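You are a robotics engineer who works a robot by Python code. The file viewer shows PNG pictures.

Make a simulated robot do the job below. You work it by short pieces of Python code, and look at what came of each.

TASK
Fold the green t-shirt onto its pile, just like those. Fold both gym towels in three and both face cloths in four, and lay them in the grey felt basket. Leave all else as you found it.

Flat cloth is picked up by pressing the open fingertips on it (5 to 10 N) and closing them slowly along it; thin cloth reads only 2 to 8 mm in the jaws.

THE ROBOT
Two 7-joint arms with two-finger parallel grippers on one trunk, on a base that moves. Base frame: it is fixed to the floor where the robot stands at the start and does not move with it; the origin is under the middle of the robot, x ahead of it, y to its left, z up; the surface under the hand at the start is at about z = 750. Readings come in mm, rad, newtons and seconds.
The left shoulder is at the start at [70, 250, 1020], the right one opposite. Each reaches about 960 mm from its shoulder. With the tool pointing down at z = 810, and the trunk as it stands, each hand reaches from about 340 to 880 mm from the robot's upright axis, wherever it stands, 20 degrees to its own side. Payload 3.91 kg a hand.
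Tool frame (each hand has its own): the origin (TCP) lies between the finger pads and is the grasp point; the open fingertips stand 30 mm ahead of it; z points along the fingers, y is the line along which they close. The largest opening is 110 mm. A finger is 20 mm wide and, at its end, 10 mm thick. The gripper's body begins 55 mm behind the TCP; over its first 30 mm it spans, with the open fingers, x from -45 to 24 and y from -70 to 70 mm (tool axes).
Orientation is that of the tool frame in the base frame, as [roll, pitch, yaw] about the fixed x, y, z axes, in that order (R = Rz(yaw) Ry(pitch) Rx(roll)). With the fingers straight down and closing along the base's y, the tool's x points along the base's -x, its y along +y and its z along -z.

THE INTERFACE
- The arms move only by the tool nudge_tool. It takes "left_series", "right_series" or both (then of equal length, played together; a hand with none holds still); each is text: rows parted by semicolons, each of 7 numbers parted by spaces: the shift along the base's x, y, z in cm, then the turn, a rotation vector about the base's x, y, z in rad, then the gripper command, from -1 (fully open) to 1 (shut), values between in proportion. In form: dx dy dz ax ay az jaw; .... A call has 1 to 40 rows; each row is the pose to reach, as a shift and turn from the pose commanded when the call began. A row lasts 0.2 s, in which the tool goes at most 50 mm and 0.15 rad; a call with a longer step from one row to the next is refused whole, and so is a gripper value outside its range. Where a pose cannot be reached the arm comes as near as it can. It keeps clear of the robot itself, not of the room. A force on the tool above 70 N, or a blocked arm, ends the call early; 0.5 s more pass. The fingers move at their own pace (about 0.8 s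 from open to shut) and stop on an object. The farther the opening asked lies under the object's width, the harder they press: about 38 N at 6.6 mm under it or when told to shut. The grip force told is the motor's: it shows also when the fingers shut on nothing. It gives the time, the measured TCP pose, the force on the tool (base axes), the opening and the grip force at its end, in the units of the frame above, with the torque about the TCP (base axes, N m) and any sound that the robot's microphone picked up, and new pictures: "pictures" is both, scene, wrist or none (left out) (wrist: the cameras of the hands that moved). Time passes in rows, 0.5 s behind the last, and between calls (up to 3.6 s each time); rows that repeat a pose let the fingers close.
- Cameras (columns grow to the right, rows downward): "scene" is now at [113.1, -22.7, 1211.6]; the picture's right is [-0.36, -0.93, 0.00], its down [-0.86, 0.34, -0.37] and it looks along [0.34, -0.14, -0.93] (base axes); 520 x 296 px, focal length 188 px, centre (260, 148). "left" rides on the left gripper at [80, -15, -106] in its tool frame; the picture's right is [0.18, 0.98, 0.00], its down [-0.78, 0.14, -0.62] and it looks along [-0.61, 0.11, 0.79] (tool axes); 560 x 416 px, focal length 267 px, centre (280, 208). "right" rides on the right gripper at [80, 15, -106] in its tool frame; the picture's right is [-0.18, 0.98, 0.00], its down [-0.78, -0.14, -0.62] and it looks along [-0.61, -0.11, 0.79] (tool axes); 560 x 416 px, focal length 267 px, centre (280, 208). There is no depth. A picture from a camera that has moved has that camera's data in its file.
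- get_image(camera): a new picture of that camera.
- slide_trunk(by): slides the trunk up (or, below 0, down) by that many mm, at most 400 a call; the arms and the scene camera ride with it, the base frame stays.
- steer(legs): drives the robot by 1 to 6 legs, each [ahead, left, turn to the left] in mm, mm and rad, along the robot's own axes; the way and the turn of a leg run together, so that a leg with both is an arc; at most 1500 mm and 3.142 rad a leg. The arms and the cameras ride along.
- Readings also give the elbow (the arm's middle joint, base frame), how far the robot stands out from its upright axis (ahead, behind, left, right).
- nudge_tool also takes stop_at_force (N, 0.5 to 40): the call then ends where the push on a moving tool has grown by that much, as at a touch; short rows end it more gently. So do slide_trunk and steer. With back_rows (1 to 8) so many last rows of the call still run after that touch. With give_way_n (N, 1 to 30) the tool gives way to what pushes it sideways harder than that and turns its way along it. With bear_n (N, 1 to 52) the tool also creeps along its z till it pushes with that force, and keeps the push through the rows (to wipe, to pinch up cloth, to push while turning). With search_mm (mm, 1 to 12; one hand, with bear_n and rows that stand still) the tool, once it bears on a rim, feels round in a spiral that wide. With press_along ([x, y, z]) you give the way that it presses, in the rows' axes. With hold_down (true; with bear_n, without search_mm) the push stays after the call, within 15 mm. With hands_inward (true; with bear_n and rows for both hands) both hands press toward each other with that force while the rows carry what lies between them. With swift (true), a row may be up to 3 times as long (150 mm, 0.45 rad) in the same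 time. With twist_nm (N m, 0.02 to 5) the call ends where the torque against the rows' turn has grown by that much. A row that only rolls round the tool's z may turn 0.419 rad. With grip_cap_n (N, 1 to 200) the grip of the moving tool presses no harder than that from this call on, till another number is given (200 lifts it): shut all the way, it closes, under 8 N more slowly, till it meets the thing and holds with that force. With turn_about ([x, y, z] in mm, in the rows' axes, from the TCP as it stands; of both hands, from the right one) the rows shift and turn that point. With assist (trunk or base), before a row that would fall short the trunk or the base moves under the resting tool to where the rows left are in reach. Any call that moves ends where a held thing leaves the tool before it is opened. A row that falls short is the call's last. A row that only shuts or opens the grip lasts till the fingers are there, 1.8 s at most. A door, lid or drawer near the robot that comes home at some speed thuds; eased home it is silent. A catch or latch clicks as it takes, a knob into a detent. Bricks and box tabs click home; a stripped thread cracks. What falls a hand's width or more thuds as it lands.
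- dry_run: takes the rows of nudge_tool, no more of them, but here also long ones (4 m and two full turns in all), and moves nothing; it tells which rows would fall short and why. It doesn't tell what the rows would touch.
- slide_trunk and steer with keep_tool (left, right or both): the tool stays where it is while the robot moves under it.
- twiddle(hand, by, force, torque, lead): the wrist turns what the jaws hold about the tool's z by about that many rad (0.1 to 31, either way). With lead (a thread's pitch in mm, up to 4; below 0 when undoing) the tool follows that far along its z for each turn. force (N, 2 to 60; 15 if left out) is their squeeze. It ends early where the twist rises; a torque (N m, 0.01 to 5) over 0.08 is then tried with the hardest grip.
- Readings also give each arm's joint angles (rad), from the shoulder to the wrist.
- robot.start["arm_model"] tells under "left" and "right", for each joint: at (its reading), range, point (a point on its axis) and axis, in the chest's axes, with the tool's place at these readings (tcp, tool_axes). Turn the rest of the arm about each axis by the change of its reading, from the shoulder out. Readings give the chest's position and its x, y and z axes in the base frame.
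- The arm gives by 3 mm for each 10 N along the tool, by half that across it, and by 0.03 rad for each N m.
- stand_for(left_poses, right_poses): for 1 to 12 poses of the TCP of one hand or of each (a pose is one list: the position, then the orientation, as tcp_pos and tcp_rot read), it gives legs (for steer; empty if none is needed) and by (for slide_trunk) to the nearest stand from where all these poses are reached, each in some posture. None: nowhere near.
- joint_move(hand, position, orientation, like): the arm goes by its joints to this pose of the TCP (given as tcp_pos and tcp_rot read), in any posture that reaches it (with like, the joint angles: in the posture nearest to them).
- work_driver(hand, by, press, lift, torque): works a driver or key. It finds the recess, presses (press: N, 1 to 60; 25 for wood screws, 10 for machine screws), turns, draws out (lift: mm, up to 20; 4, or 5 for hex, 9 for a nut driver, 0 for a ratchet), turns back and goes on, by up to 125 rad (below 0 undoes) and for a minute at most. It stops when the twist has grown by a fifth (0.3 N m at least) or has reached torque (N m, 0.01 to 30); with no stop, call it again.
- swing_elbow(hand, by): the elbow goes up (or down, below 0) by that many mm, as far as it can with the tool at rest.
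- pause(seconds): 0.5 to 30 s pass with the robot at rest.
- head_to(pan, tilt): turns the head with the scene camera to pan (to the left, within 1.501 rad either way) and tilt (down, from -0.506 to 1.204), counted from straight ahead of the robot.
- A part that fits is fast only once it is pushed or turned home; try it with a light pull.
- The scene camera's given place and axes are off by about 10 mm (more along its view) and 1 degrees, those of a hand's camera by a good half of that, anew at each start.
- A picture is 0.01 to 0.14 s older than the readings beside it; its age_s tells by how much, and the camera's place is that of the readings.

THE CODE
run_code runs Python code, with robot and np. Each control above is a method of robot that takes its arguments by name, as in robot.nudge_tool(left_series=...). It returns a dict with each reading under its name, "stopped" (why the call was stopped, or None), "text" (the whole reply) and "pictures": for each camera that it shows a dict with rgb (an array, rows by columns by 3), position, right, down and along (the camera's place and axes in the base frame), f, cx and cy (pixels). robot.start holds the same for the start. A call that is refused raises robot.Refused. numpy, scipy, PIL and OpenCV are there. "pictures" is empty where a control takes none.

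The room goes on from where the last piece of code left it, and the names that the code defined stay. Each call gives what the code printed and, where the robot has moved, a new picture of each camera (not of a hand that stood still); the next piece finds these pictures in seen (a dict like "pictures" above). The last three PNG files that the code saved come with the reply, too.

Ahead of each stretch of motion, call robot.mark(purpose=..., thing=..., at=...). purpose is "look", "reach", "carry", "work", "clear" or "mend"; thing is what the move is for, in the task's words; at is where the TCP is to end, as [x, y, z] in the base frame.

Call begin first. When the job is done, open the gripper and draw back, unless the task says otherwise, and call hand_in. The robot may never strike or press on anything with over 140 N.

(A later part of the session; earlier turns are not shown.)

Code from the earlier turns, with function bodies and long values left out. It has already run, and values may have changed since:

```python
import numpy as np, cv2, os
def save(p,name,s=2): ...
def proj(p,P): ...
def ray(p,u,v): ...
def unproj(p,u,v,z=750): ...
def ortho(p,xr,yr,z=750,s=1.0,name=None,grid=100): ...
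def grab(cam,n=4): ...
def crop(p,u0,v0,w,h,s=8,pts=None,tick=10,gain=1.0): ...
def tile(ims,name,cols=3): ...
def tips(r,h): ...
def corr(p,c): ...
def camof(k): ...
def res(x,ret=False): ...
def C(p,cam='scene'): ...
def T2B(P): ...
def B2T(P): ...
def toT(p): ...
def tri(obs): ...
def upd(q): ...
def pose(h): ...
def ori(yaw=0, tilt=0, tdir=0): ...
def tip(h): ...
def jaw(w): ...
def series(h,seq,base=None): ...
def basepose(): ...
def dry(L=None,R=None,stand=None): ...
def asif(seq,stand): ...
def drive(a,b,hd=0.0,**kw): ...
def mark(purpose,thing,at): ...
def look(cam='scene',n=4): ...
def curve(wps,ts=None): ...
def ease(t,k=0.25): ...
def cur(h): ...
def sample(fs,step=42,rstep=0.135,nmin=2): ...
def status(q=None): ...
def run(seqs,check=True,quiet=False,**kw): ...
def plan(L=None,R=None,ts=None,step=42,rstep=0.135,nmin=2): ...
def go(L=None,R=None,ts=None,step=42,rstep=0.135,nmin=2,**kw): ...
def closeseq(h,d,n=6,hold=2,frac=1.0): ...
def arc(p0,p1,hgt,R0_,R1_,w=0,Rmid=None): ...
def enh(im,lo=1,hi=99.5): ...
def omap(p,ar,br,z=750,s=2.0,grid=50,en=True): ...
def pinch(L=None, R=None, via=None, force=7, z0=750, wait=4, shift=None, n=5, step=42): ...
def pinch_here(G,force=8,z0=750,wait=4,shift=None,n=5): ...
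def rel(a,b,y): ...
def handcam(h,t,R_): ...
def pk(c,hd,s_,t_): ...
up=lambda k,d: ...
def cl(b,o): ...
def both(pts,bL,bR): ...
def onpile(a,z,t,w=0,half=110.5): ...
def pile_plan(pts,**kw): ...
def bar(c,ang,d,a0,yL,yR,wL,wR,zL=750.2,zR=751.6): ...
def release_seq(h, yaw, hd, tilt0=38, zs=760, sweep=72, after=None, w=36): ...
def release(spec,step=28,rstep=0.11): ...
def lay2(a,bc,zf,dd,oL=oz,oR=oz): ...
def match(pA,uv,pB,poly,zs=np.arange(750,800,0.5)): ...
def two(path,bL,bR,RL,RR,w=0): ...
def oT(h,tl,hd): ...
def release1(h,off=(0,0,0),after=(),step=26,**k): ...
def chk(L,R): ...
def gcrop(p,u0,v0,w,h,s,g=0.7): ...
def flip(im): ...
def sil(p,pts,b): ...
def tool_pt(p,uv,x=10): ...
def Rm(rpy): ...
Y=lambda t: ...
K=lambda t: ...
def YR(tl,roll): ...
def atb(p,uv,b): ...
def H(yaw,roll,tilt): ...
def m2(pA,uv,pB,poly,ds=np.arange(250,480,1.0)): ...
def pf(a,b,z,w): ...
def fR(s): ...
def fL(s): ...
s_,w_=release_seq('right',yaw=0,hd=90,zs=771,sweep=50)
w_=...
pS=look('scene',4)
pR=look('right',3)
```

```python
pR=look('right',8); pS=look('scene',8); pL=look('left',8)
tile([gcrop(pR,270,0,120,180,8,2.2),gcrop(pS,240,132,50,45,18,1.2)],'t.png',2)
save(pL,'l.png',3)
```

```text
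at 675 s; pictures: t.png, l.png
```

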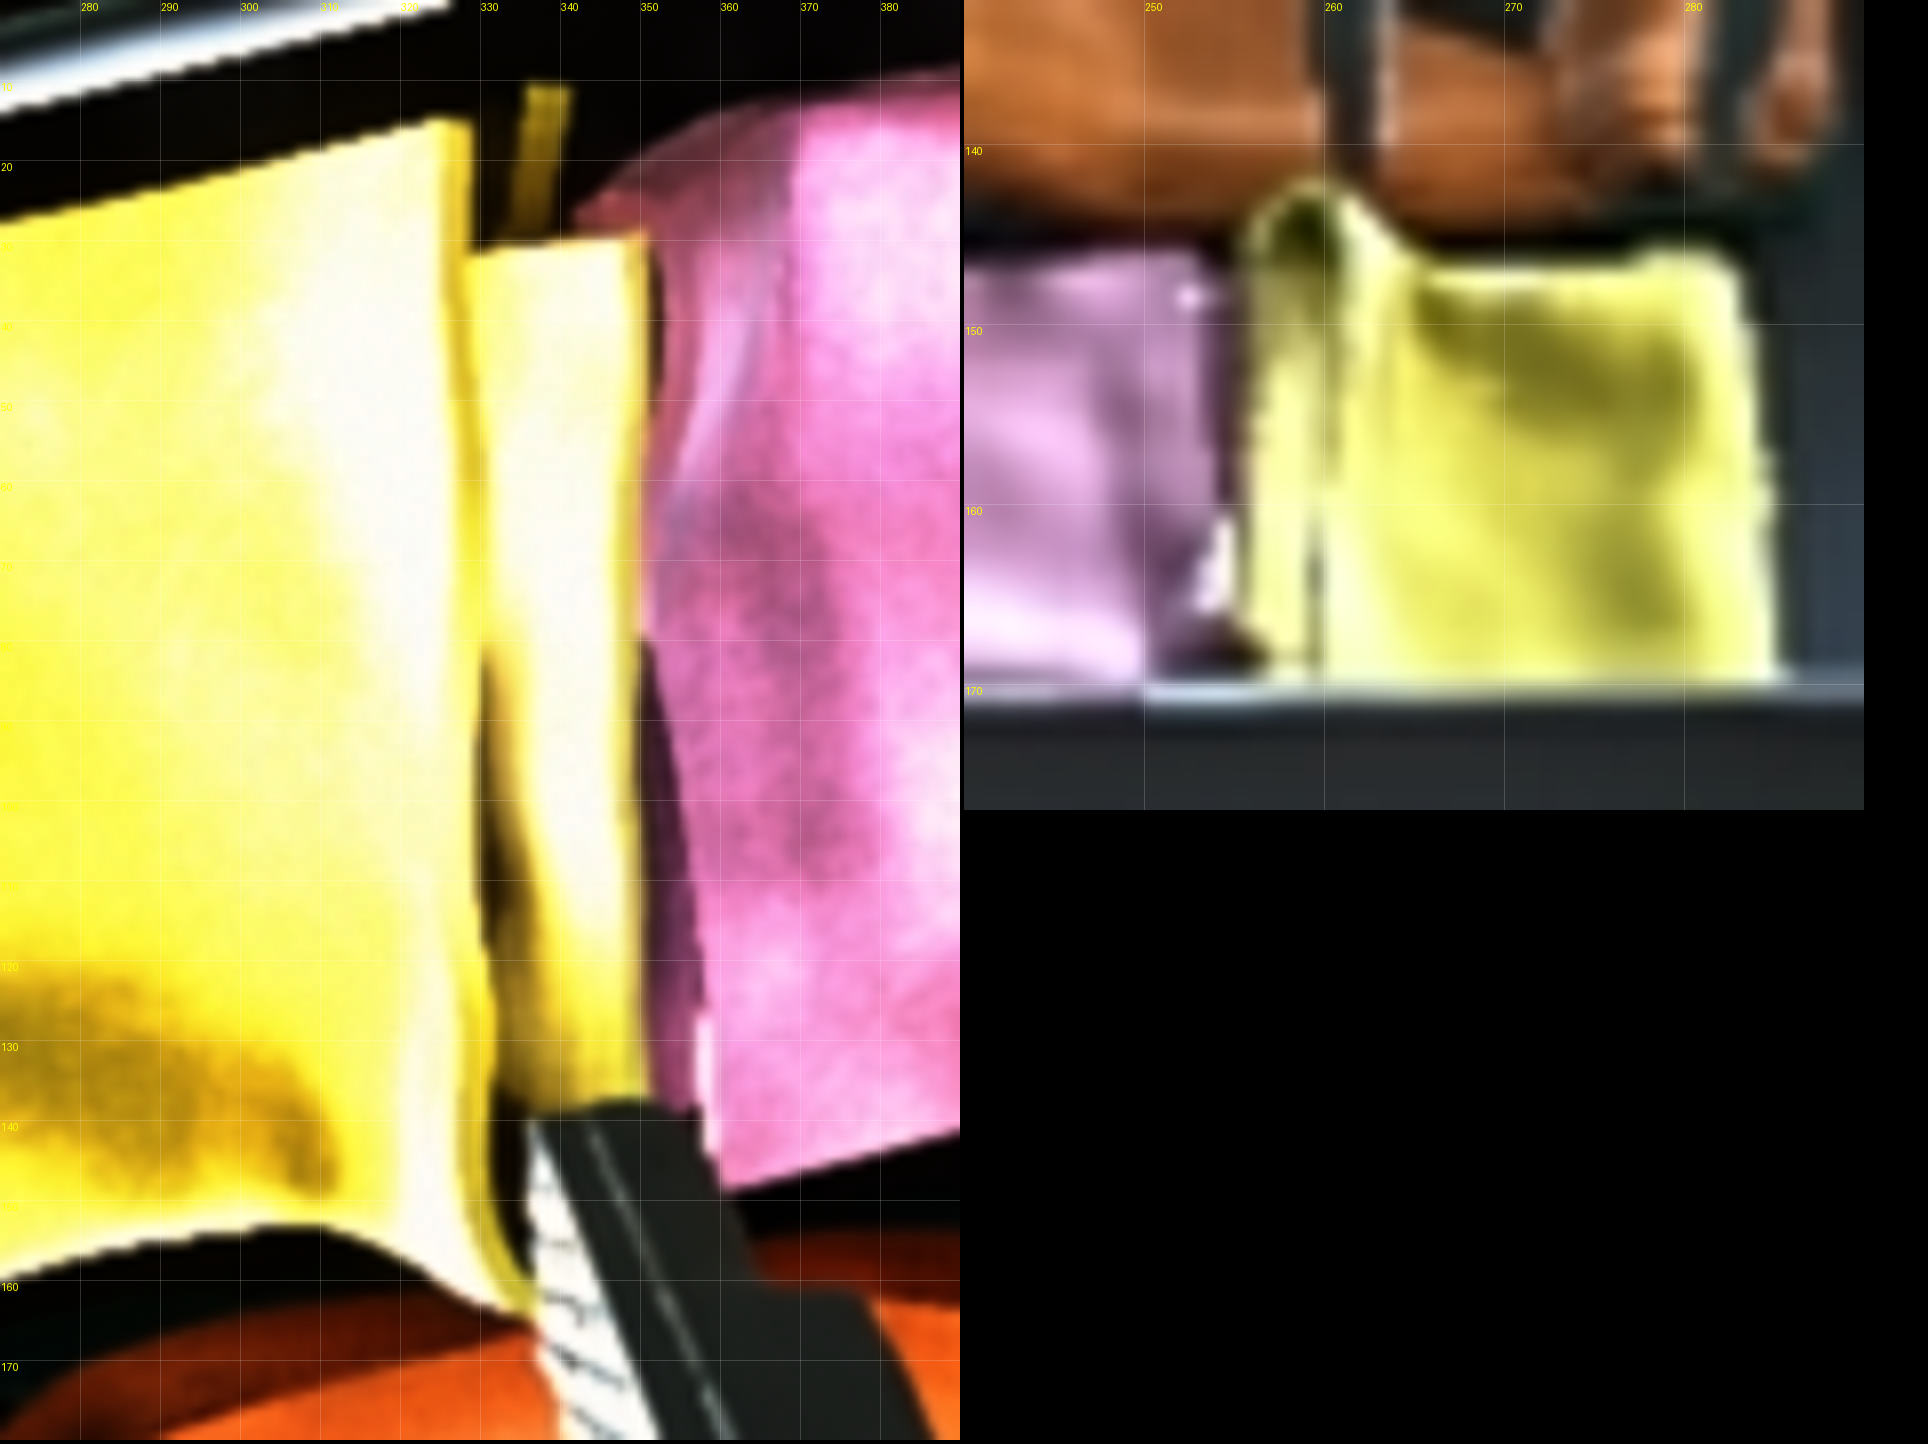

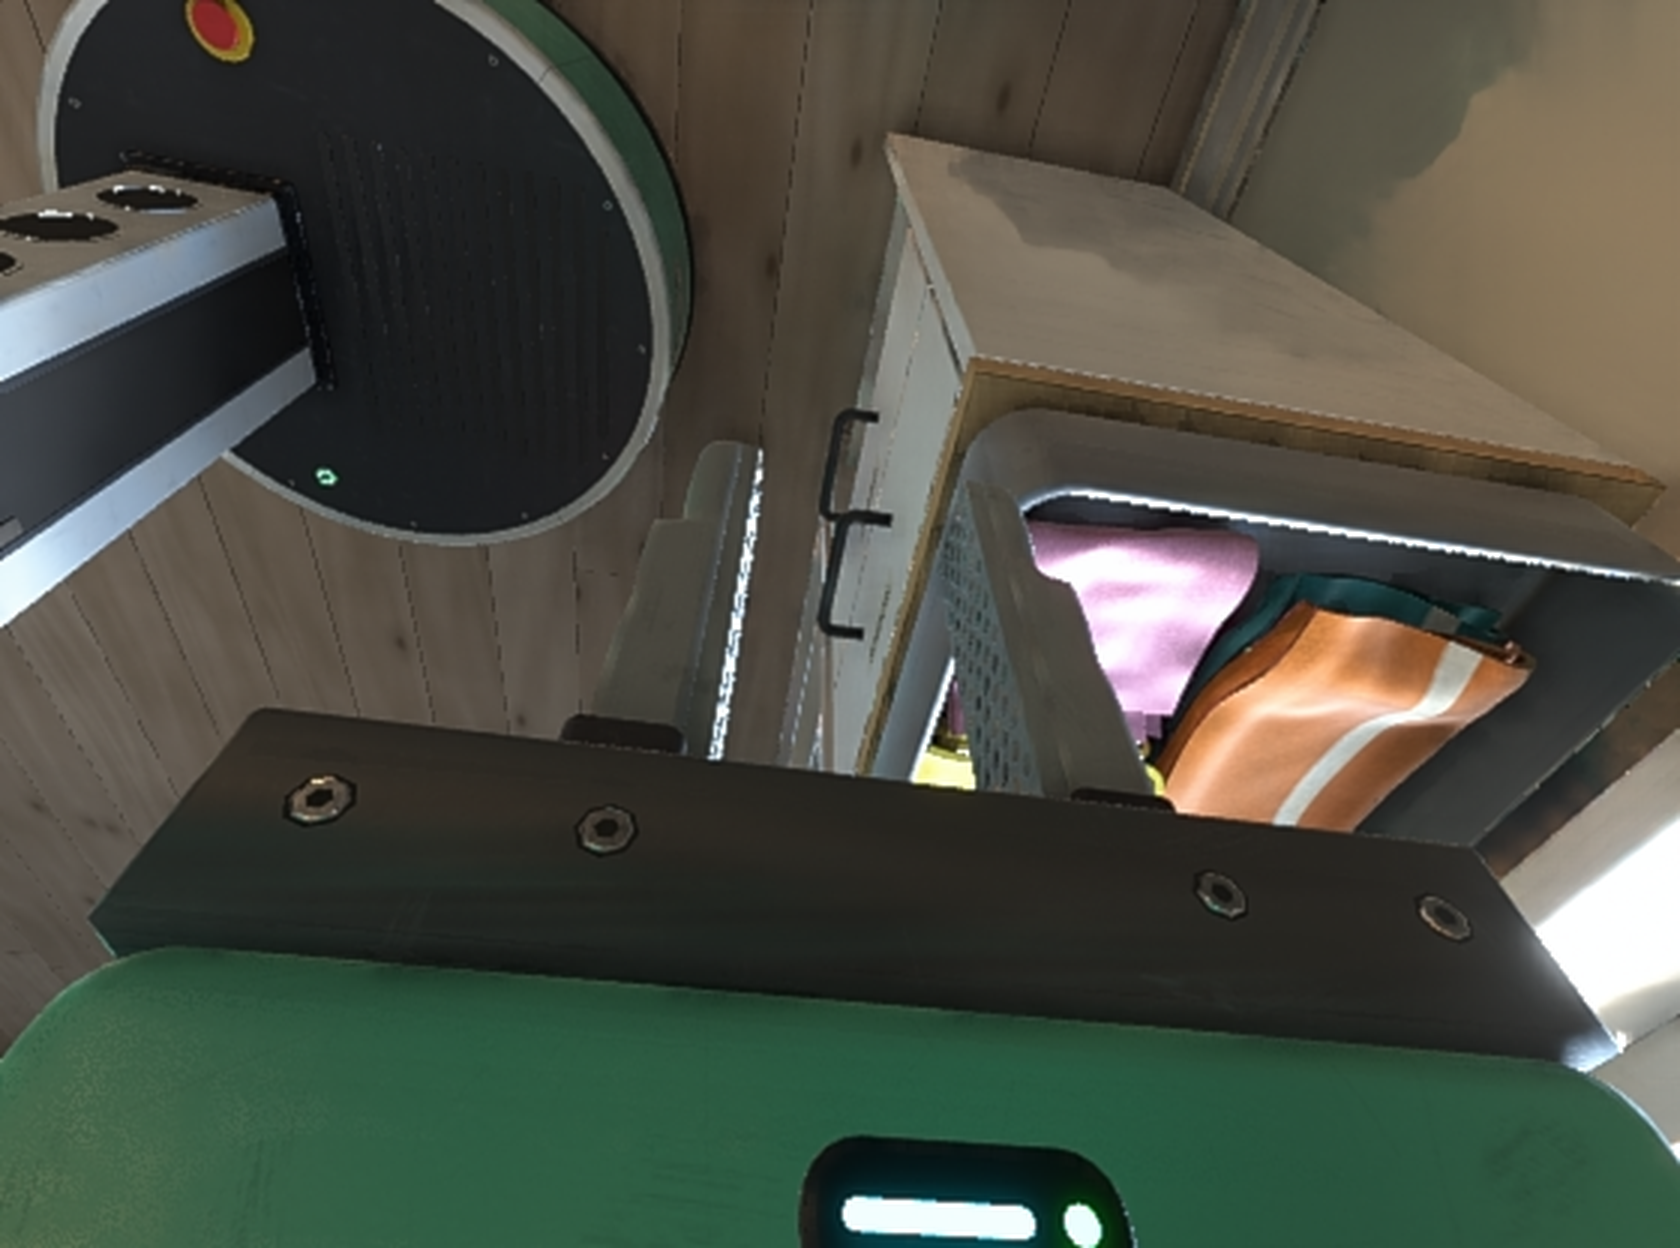

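```python
print('L4 far corner',tri([(pR,(336,163)),(pS,(259.8,142.3))]))
print('spine far corner',tri([(pR,(250,164)),(pS,(282.5,146.2))]))
print('L3 near corner',tri([(pR,(350,29.5)),(pS,(255.3,167))]))
print('pink far corner',tri([(pR,(360,148)),(pS,(252.8,146))]))
pL0=pL
tile([gcrop(pL,300,215,110,60,12,0.7),gcrop(pR,200,10,160,170,5,2.2)],'t.png',1)
```

```text
L4 far corner (array([714.123, 702.902, 820.308]), [[1.0, 0.6], [0.2, 0.2]])
spine far corner (array([717.429, 607.218, 785.992]), [[-1.3, 1.1], [-0.4, 0.2]])
L3 near corner (array([604.818, 721.818, 805.379]), [[0.3, 0.1], [0.1, 0.0]])
pink far corner (array([719.785, 733.963, 786.973]), [[0.7, 0.6], [0.2, 0.2]])
at 675 s; pictures: t.png
```

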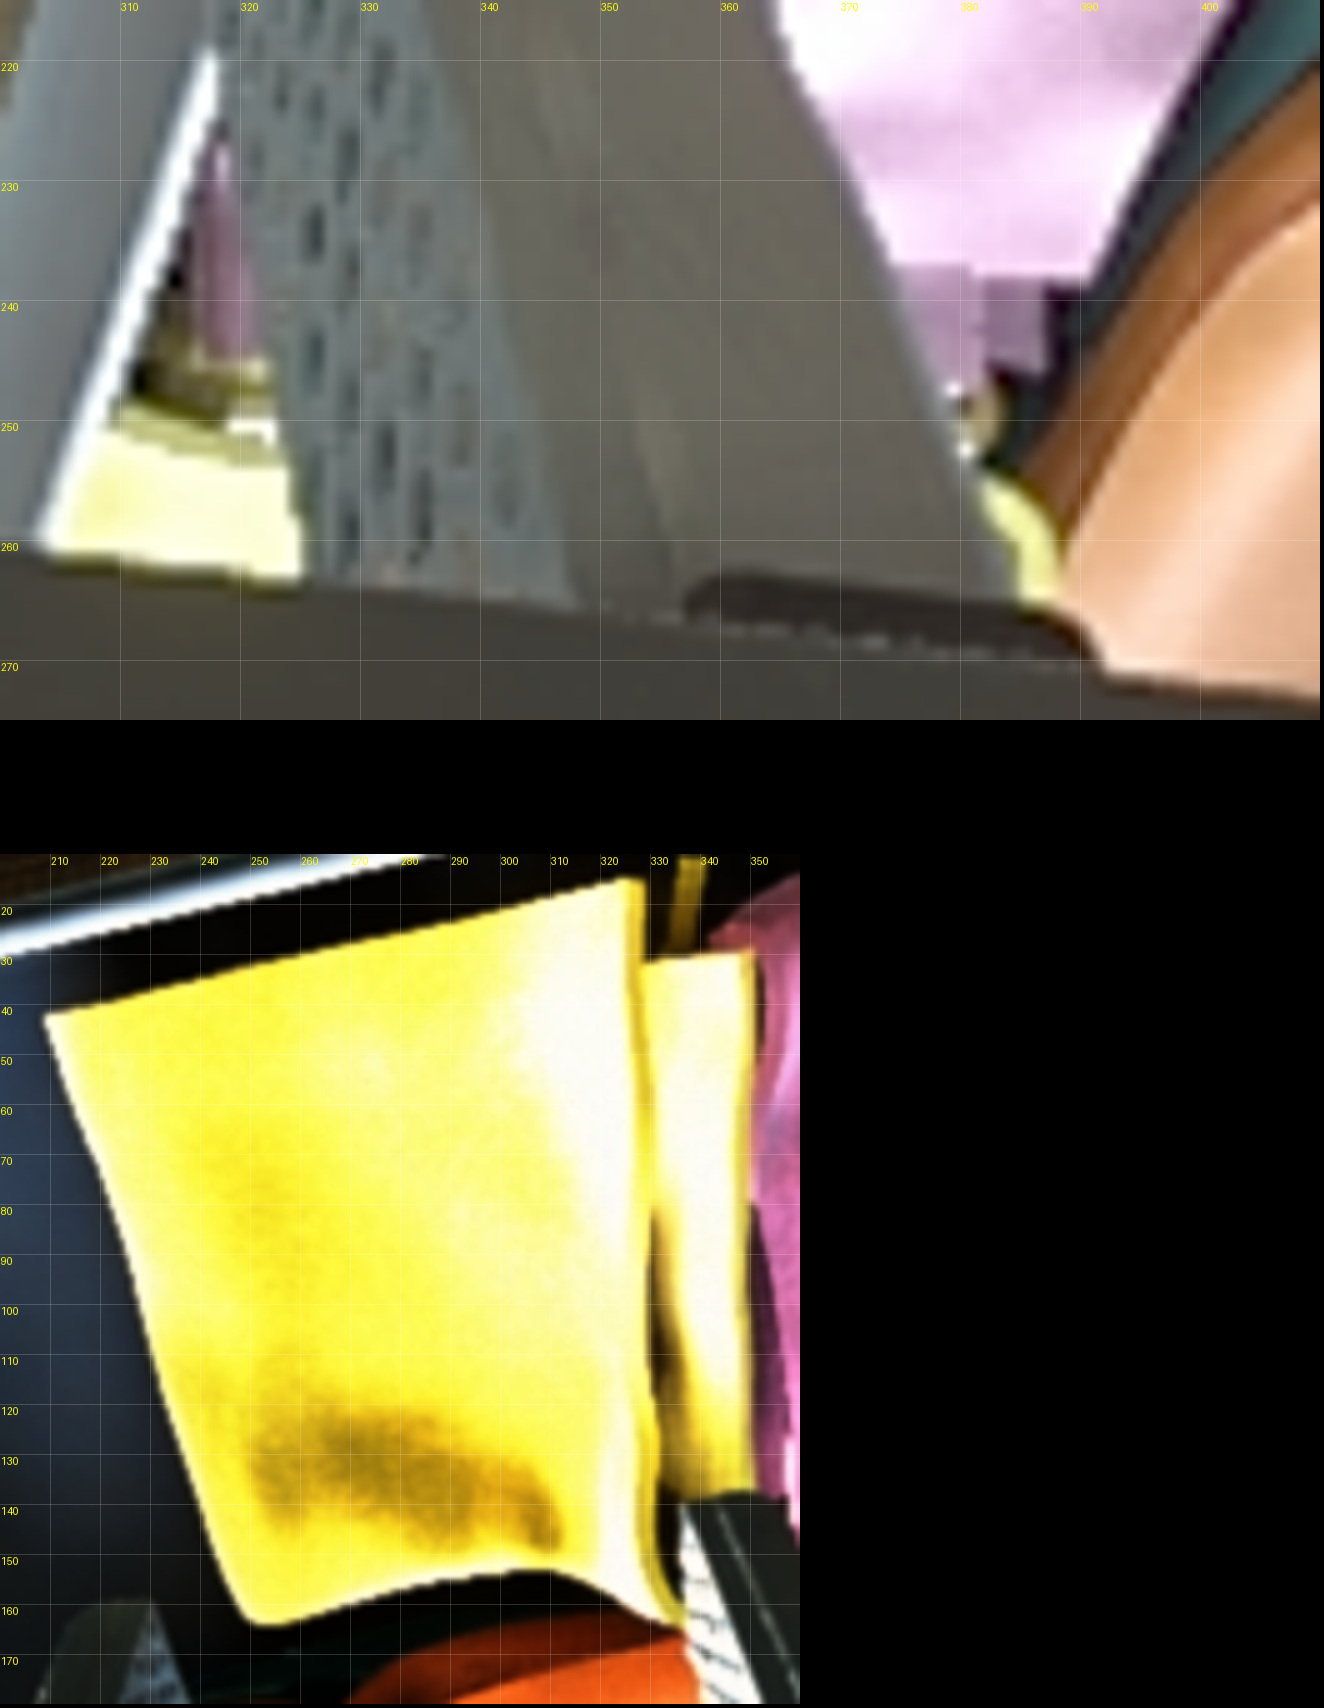

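```python
mark('mend','yellow face cloth',(659,608,793))
go(R=[((658,618,850),Y(6),40),((659,613,780),Y(10),34)],step=30,quiet=True)
pR=look('right',3); tile([gcrop(pR,150,0,300,250,4,1.8)],'t.png',1)
t=tip('right'); R=pose('right')[1]; print(t)
for z in(765,775): print([unproj(pR,*uv,z).round() for uv in [(280,60),(280,150)]])
tile([omap(pR,(570,760),(540,760),z=770,s=4,grid=10,en=False)],'u.png',1)
```

```text
[659.467 611.832 779.725]
[array([609., 621., 765.]), array([657., 612., 765.])]
[array([607., 620., 775.]), array([652., 611., 775.])]
at 677 s; pictures: scene, right, t.png, u.png
```

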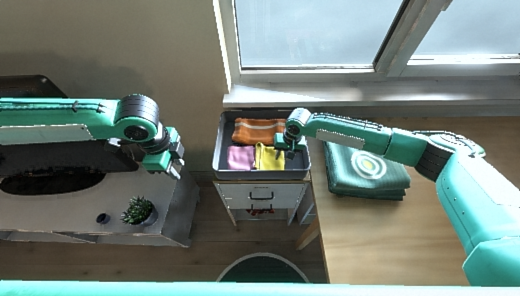

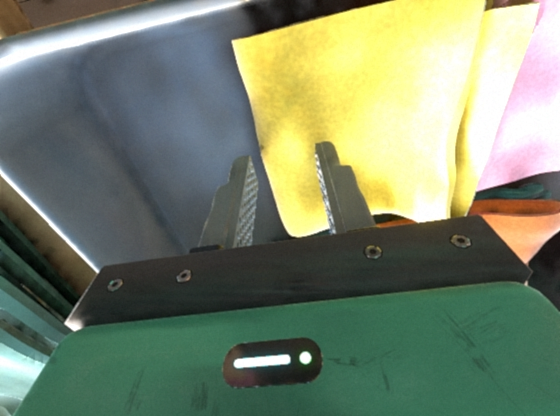

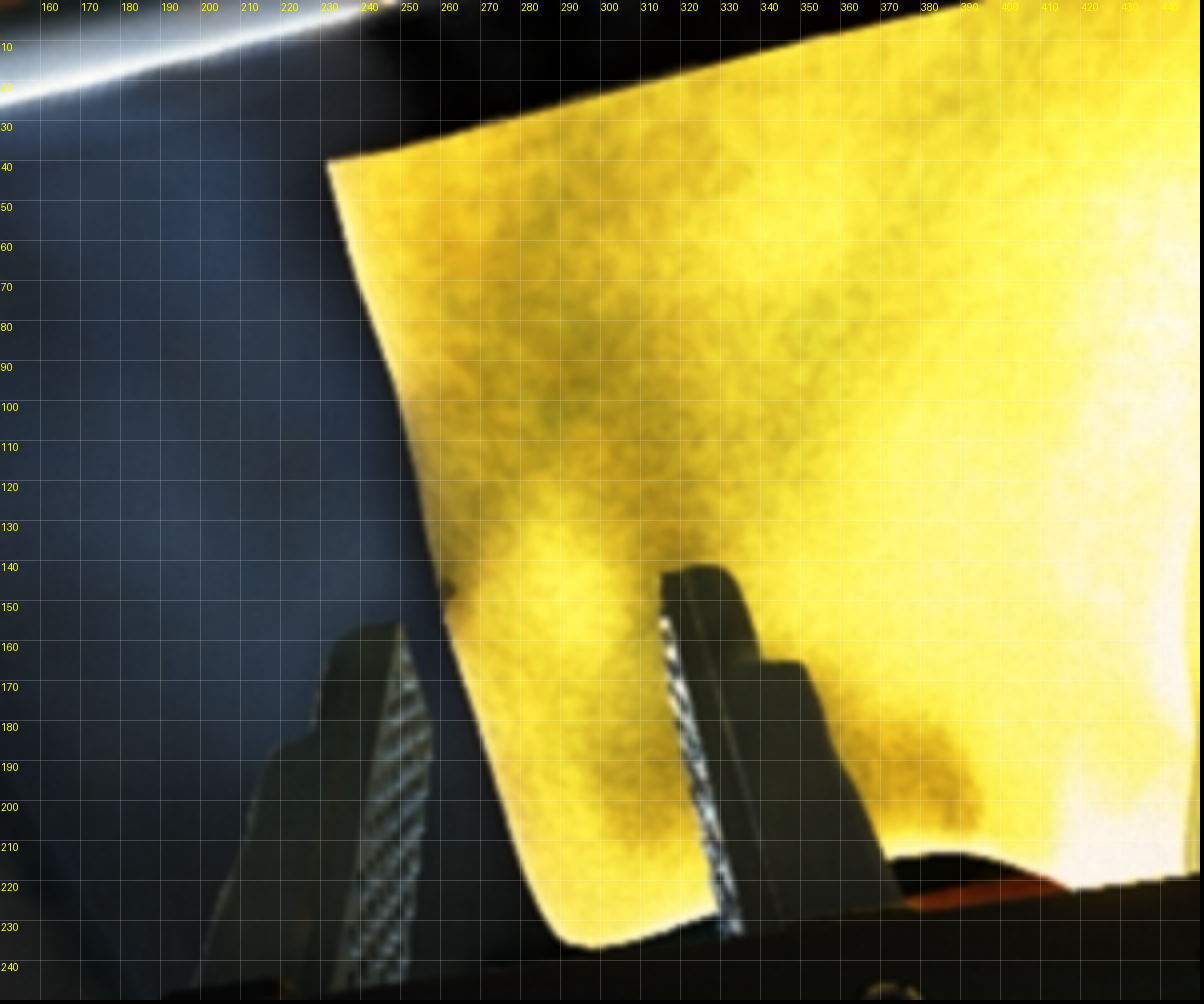

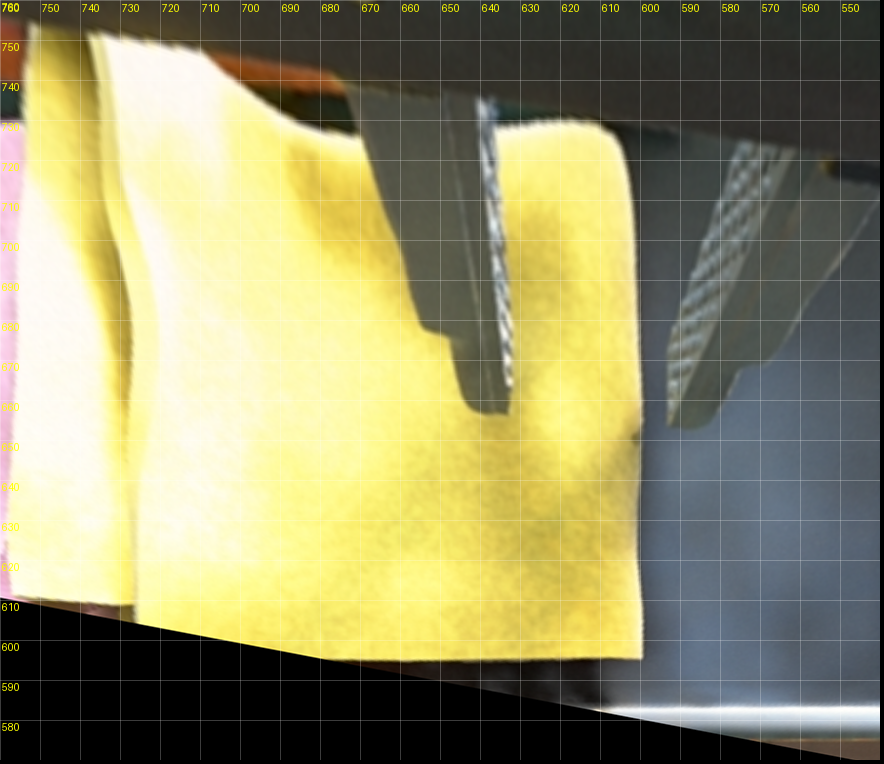

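```python
mark('mend','yellow face cloth',(659,612,792))
pinch_here({'right':(659,612,Y(10),34)},force=5,z0=758,wait=3,shift={'right':(0,0.5,0)},n=4)
pR=look('right',3); tile([gcrop(pR,150,0,400,250,4,1.8)],'t.png',1)
```

```text
rows 11 t 679.6 {'left_mean force': [0.57, -0.13, -0.21], 'right_mean force': [1.68, -2.47, 9.9], "right joints allow a turn about the tool's z of": [2.618, -4.014]}
  left tip [505.5 942.7 959.6] w 36.0 gf 0.1 F [ 0.6 -0.2 -0.2] elbow [ 382. 1281. 1274.] j [ 1.76  1.03 -1.98  2.31  1.47 -1.32 -0.29]
  right tip [659.8 619.1 767.9] w 7.5 gf 34.7 F [ 0.9 -2.5  8.2] elbow [ 464.  272. 1063.] j [ 1.06  0.5  -1.5   1.55  1.21 -1.23  1.04]
at 680 s; pictures: scene, right, t.png
```

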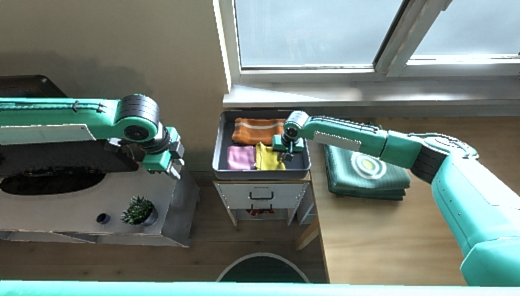

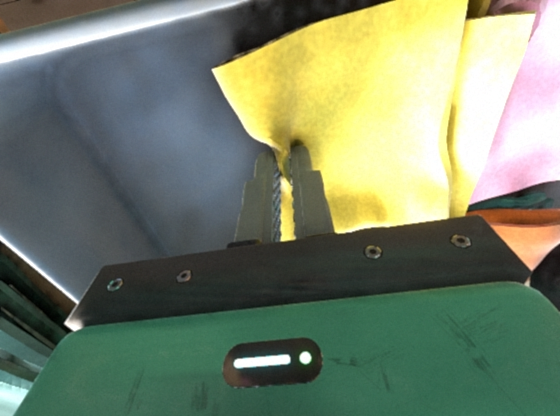

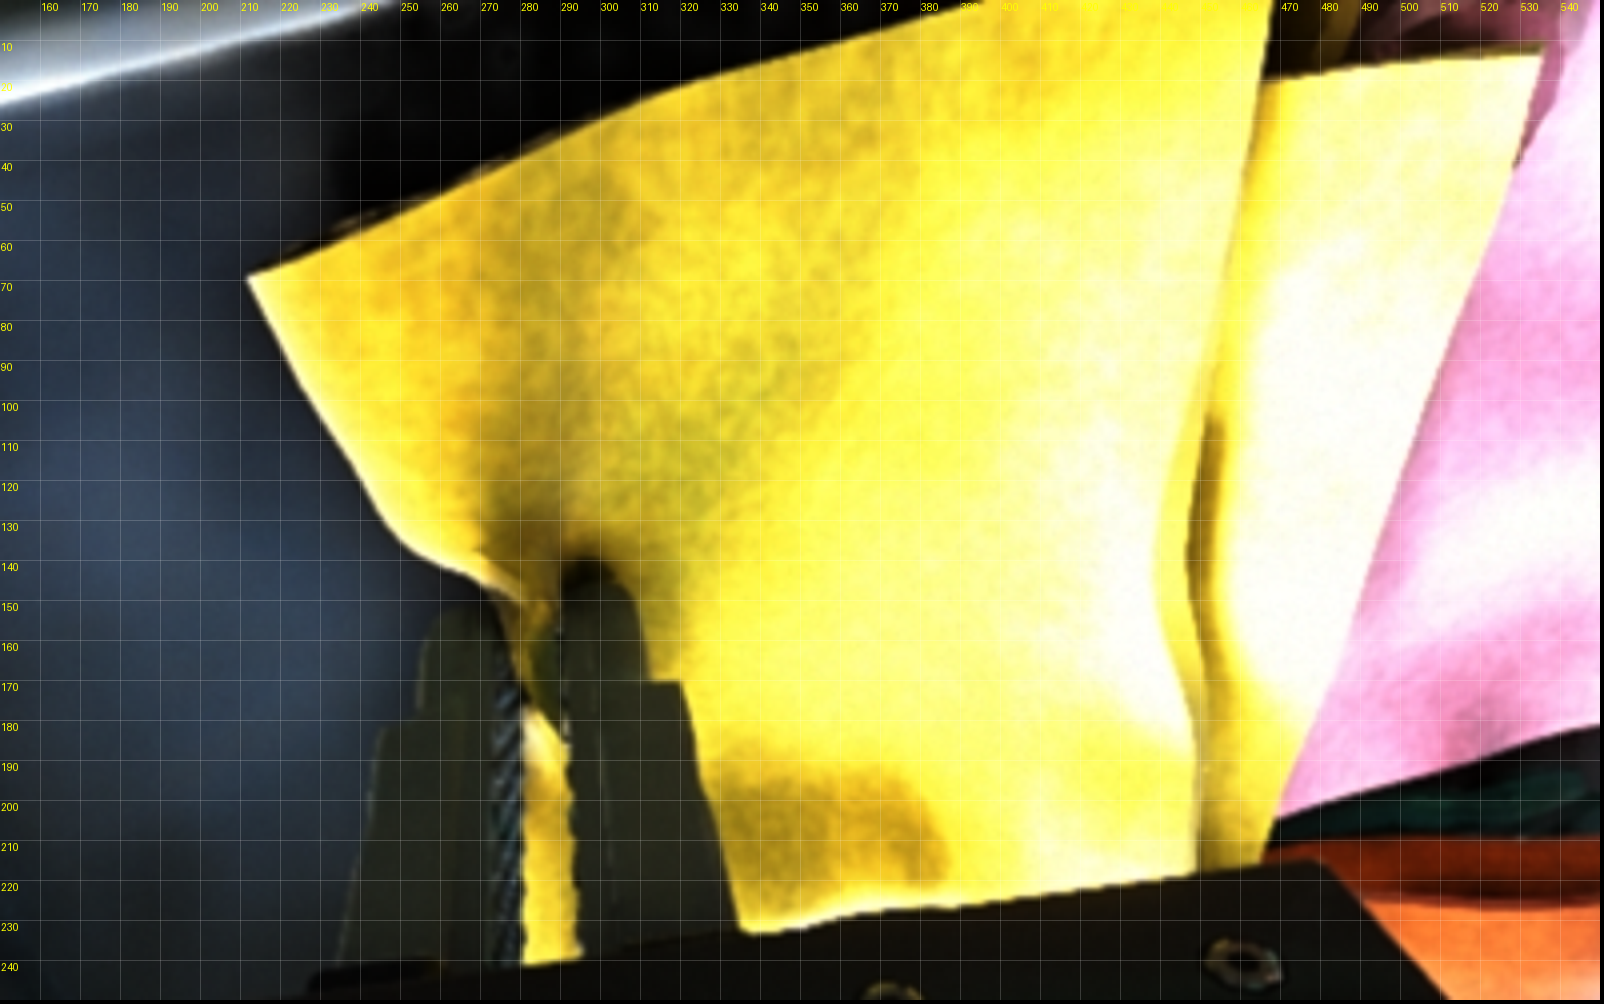

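```python
mark('mend','yellow face cloth',(660,570,803))
go(R=[((660,615,774),Y(8),0),((660,595,775),Y(0),0),((660,573,773),K(8),0)],step=10)
pS=look('scene',4); pR=look('right',3)
tile([gcrop(pS,220,125,90,55,10,0.9),omap(pR,(570,760),(520,780),z=770,s=3.5,grid=20,en=False)],'t.png',2)
```

```text
rows 6 t 681.1 {"right joints allow a turn about the tool's z of": [2.793, -4.189]}
  left tip [505.5 943.3 959.7] w 36.0 gf 0.1 F [ 0.3 -0.5 -0.1] elbow [ 382. 1281. 1274.] j [ 1.76  1.03 -1.98  2.32  1.47 -1.32 -0.28]
  right tip [658.7 575.3 771.8] w 7.1 gf 33.5 F [-0.3  2.4  3.9] elbow [ 483.  289. 1083.] j [ 1.13  0.45 -1.6   1.54  1.12 -1.46  1.13]
at 681 s; pictures: scene, right, t.png
```

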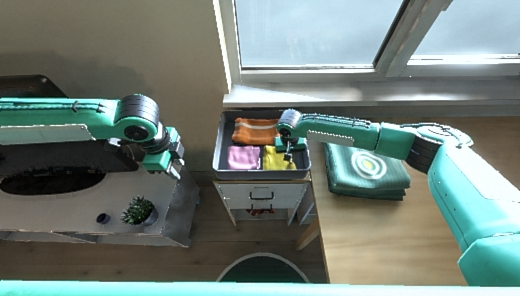

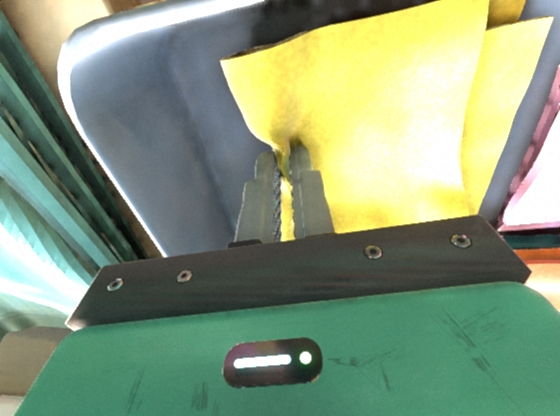

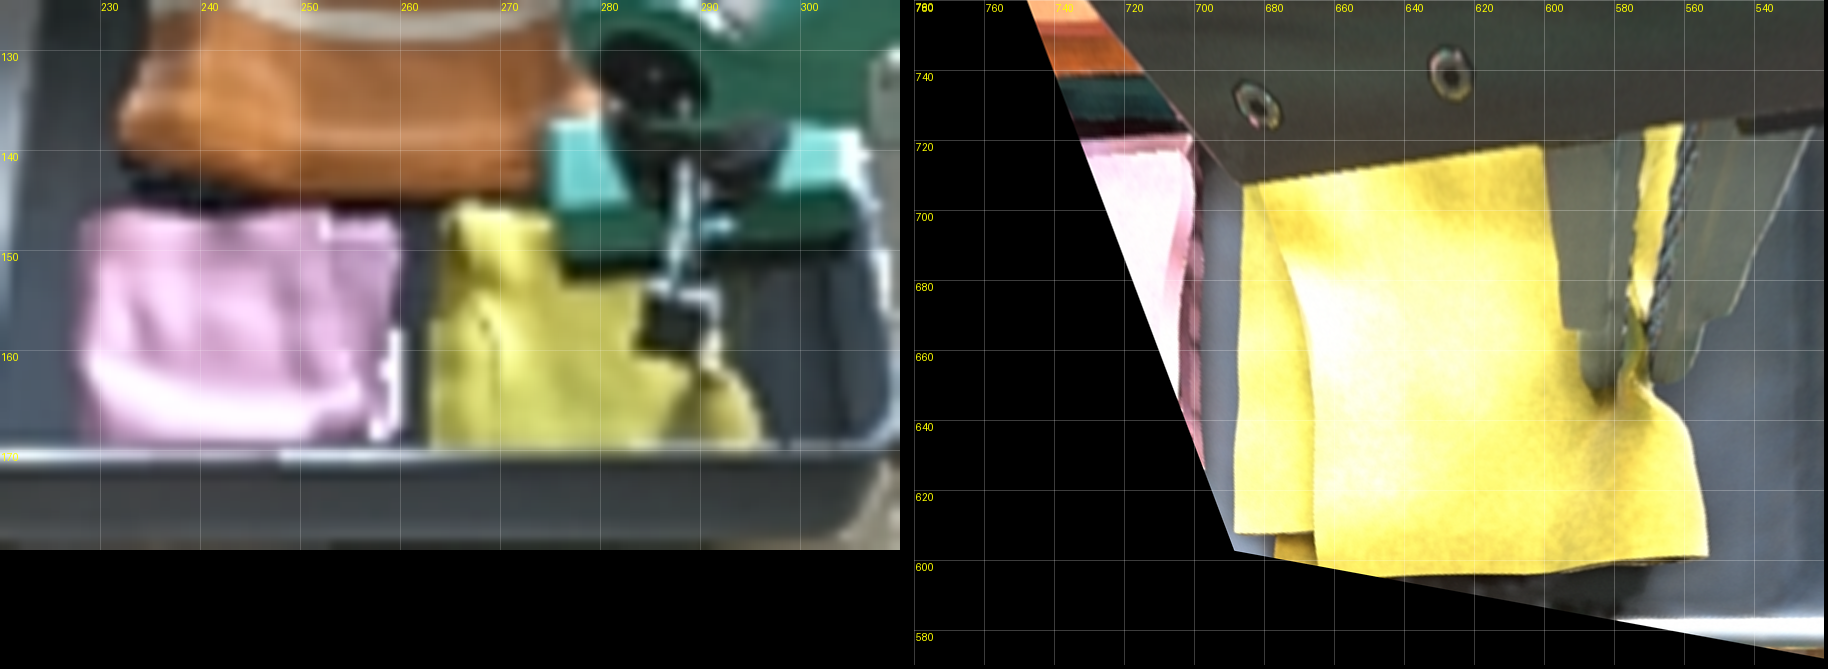

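```python
mark('clear','yellow face cloth',(640,640,960))
s_=[((659,574,775),K(8),0),((659,571,776),K(8),14),((659,566,777),K(8),24),((659,565,779),K(8),26)]
w_=[s_[-1],((659,564,815),K(6),30),((650,595,890),K(3),50),((640,640,930),ori(0),80)]
run({'right':s_+sample({'right':curve(w_)},step=30,rstep=0.11)['right']})
pS=look('scene',6); pR=look('right',6)
tile([gcrop(pS,210,105,110,80,8,0.8),gcrop(pR,150,0,340,240,3,1.8)],'t.png',2)
tile([omap(pR,(560,900),(500,890),z=772,s=3,en=False)],'u.png',1)
```

```text
rows 13 t 684.9 {"right joints allow a turn about the tool's z of": [1.92, -4.189]}
  left tip [505.6 943.  959.6] w 36.0 gf 0.0 F [ 0.7 -0.2  0.1] elbow [ 382. 1281. 1273.] j [ 1.77  1.03 -1.98  2.32  1.47 -1.32 -0.28]
  right tip [640.1 637.4 928.9] w 80.2 gf 0.1 F [-0.2  0.1  0.2] elbow [ 506.  292. 1141.] j [ 1.3   0.44 -1.45  1.74  1.32 -1.62  1.27]
at 685 s; pictures: scene, right, u.png
```

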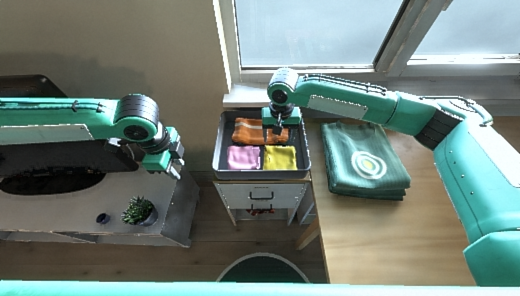

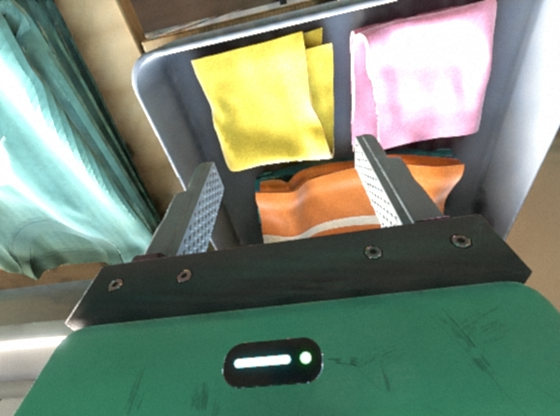

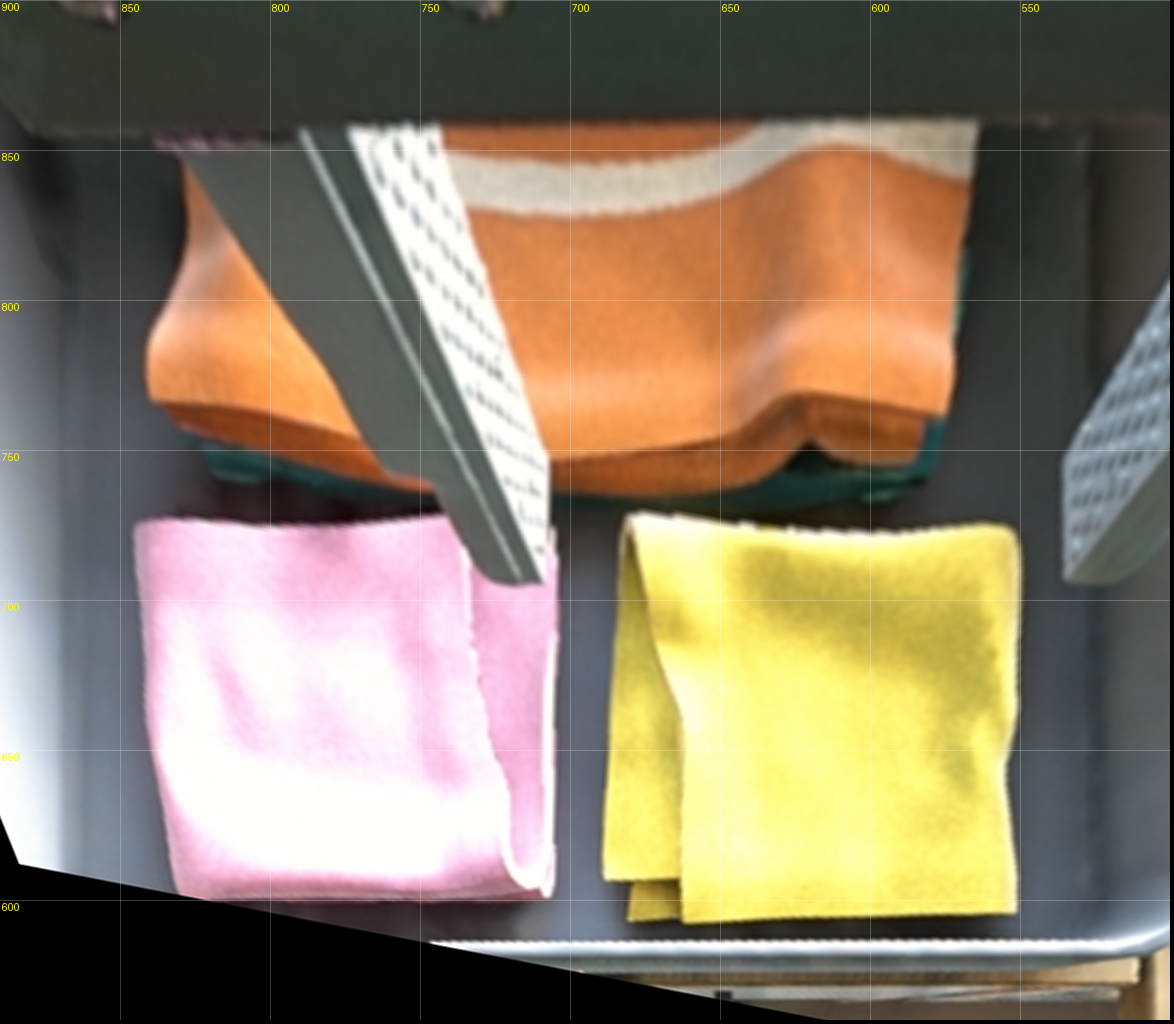

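```python
pL=look('left',6)
tile([gcrop(pS,215,108,95,70,10,0.8),gcrop(pR,180,10,190,180,5,2.0)],'t.png',2)
tile([gcrop(pL,290,160,240,120,7,0.7)],'u.png',1)
```

```text
at 685 s; pictures: t.png, u.png
```

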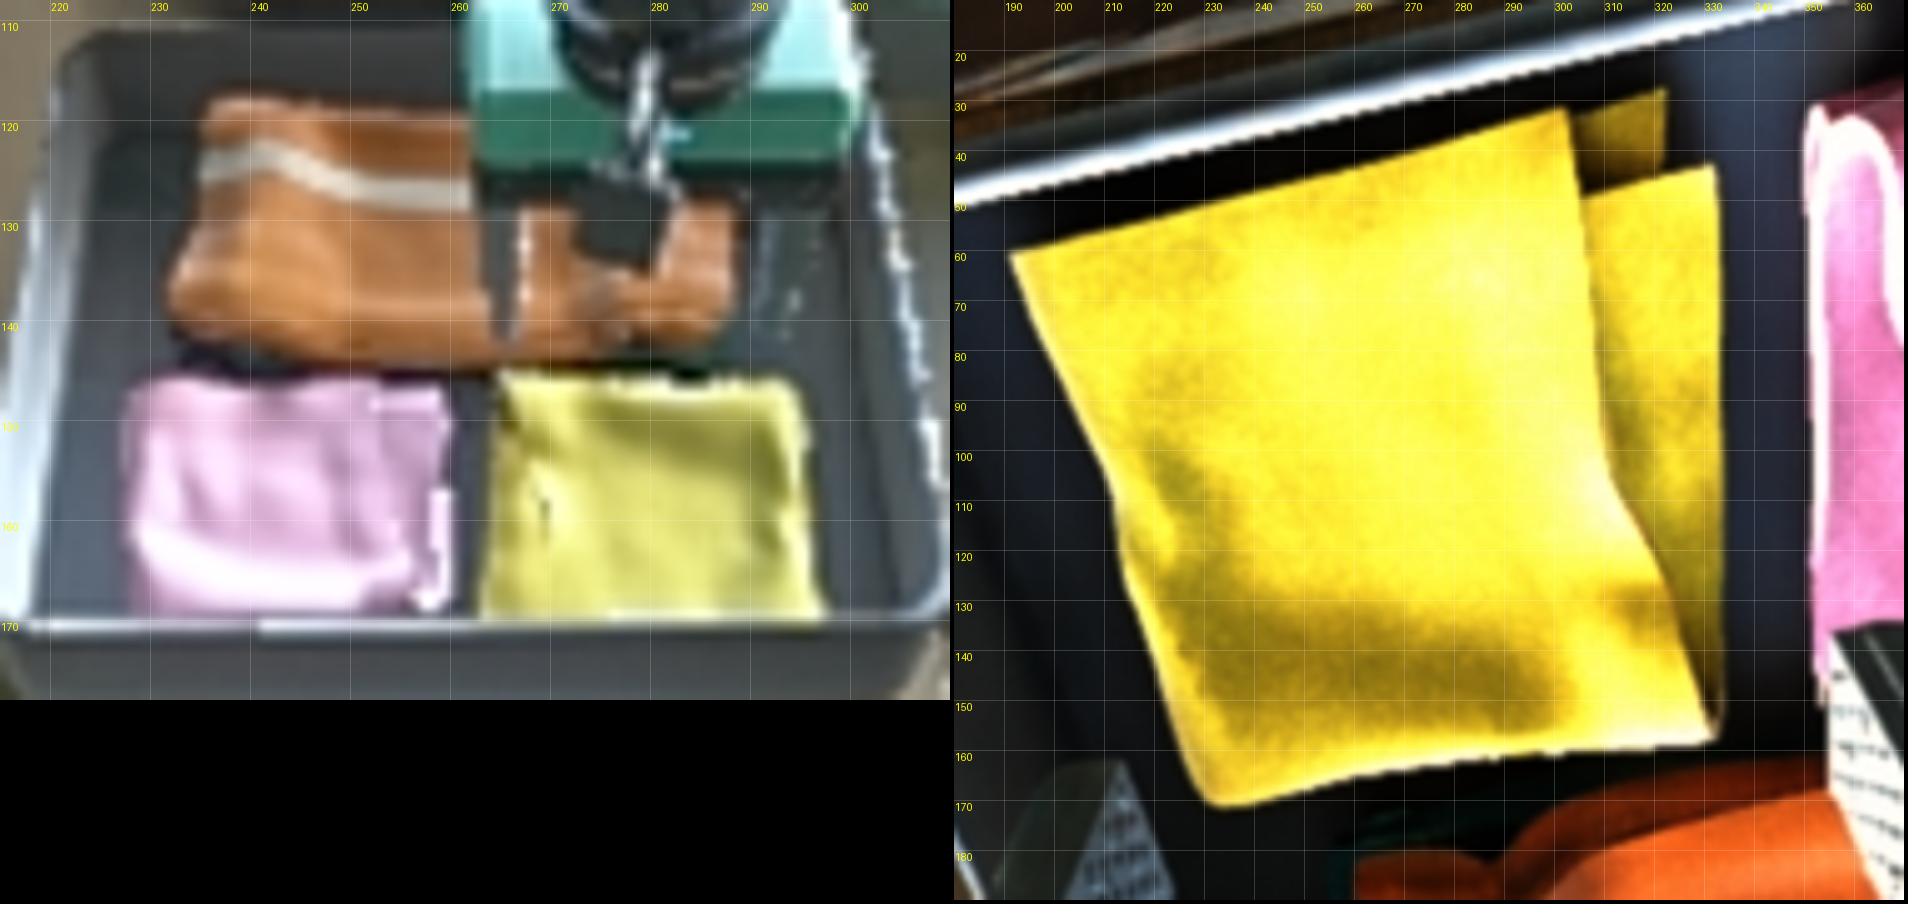

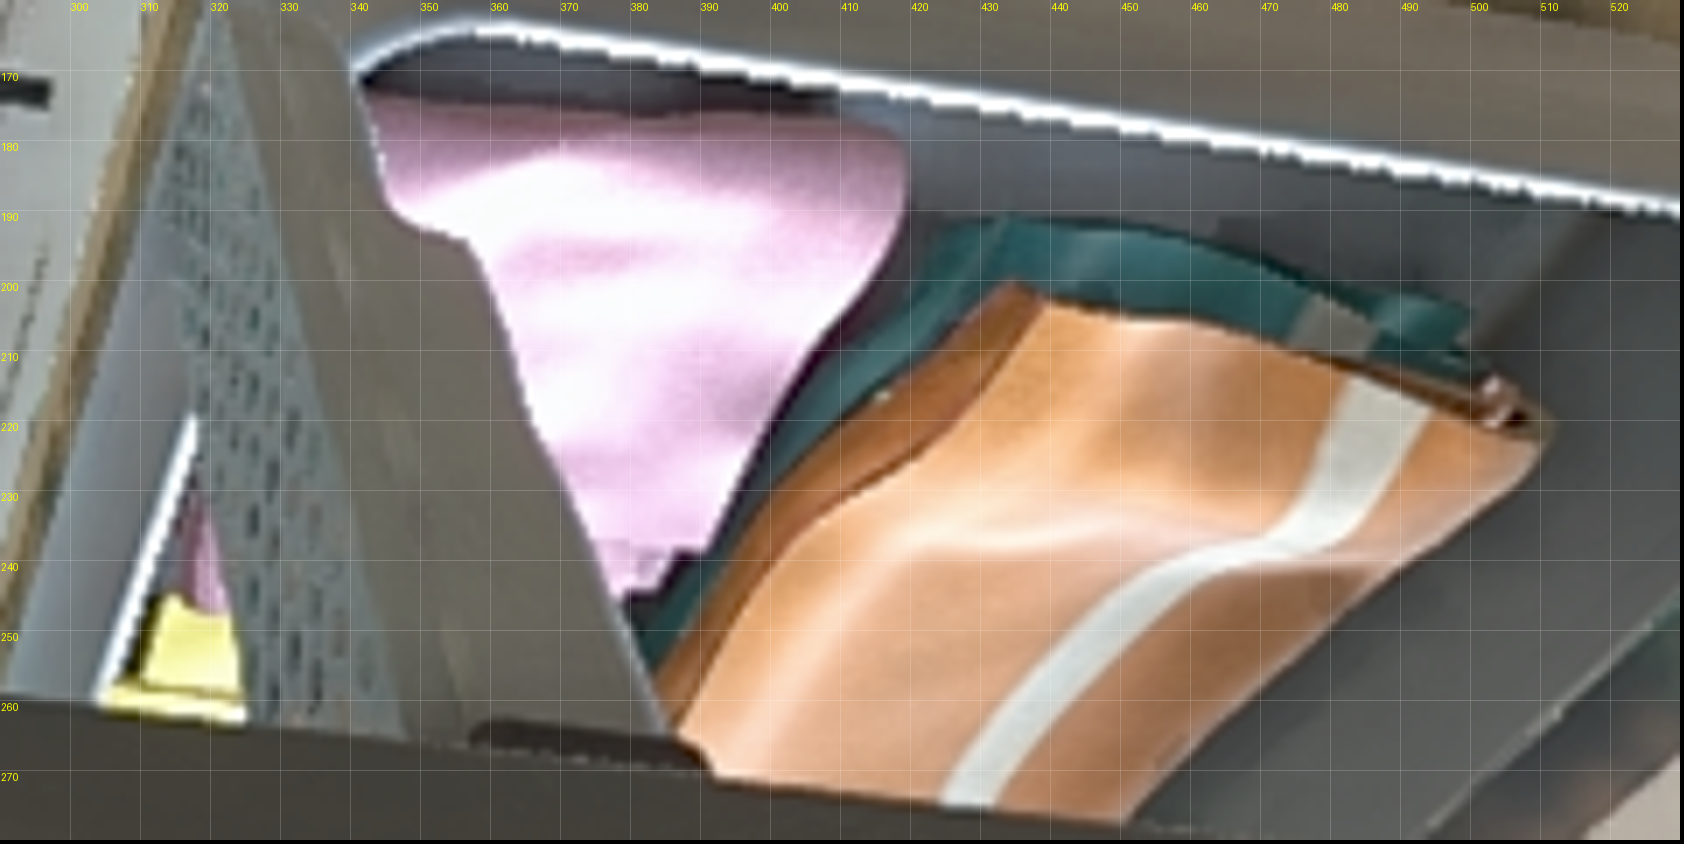

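```python
pR1=pR
mark('clear','grey felt basket',(470,560,1000))
go(L=[((470,930,960),ori(-90,16,-90),108)],R=[((480,580,965),ori(0,10,0),108)],step=30)
pS=look('scene',6); pR=look('right',6); pL=look('left',6)
save(pS,'s.png',3)
tile([gcrop(pL,280,90,200,140,7,0.9)],'t.png',1)
tile([gcrop(pR,200,80,240,170,6,1.3)],'u.png',1)
```

```text
rows 8 t 686.8 {"left joints allow a turn about the tool's z of": [2.443, -3.316], "right joints allow a turn about the tool's z of": [1.396, -4.887]}
  left tip [469.8 930.1 959.8] w 108.5 gf 0.0 F [ 0.2 -0.4  0. ] elbow [ 314. 1319. 1251.] j [ 1.7   1.23 -1.95  2.4   1.51 -1.1  -0.42]
  right tip [480.7 580.3 965.1] w 107.4 gf 0.0 F [-0.3  0.   0.6] elbow [ 460.  211. 1149.] j [ 1.28  0.68 -1.48  2.39  1.18 -1.69  1.66]
at 687 s; pictures: scene, right, left, s.png, t.png, u.png
```

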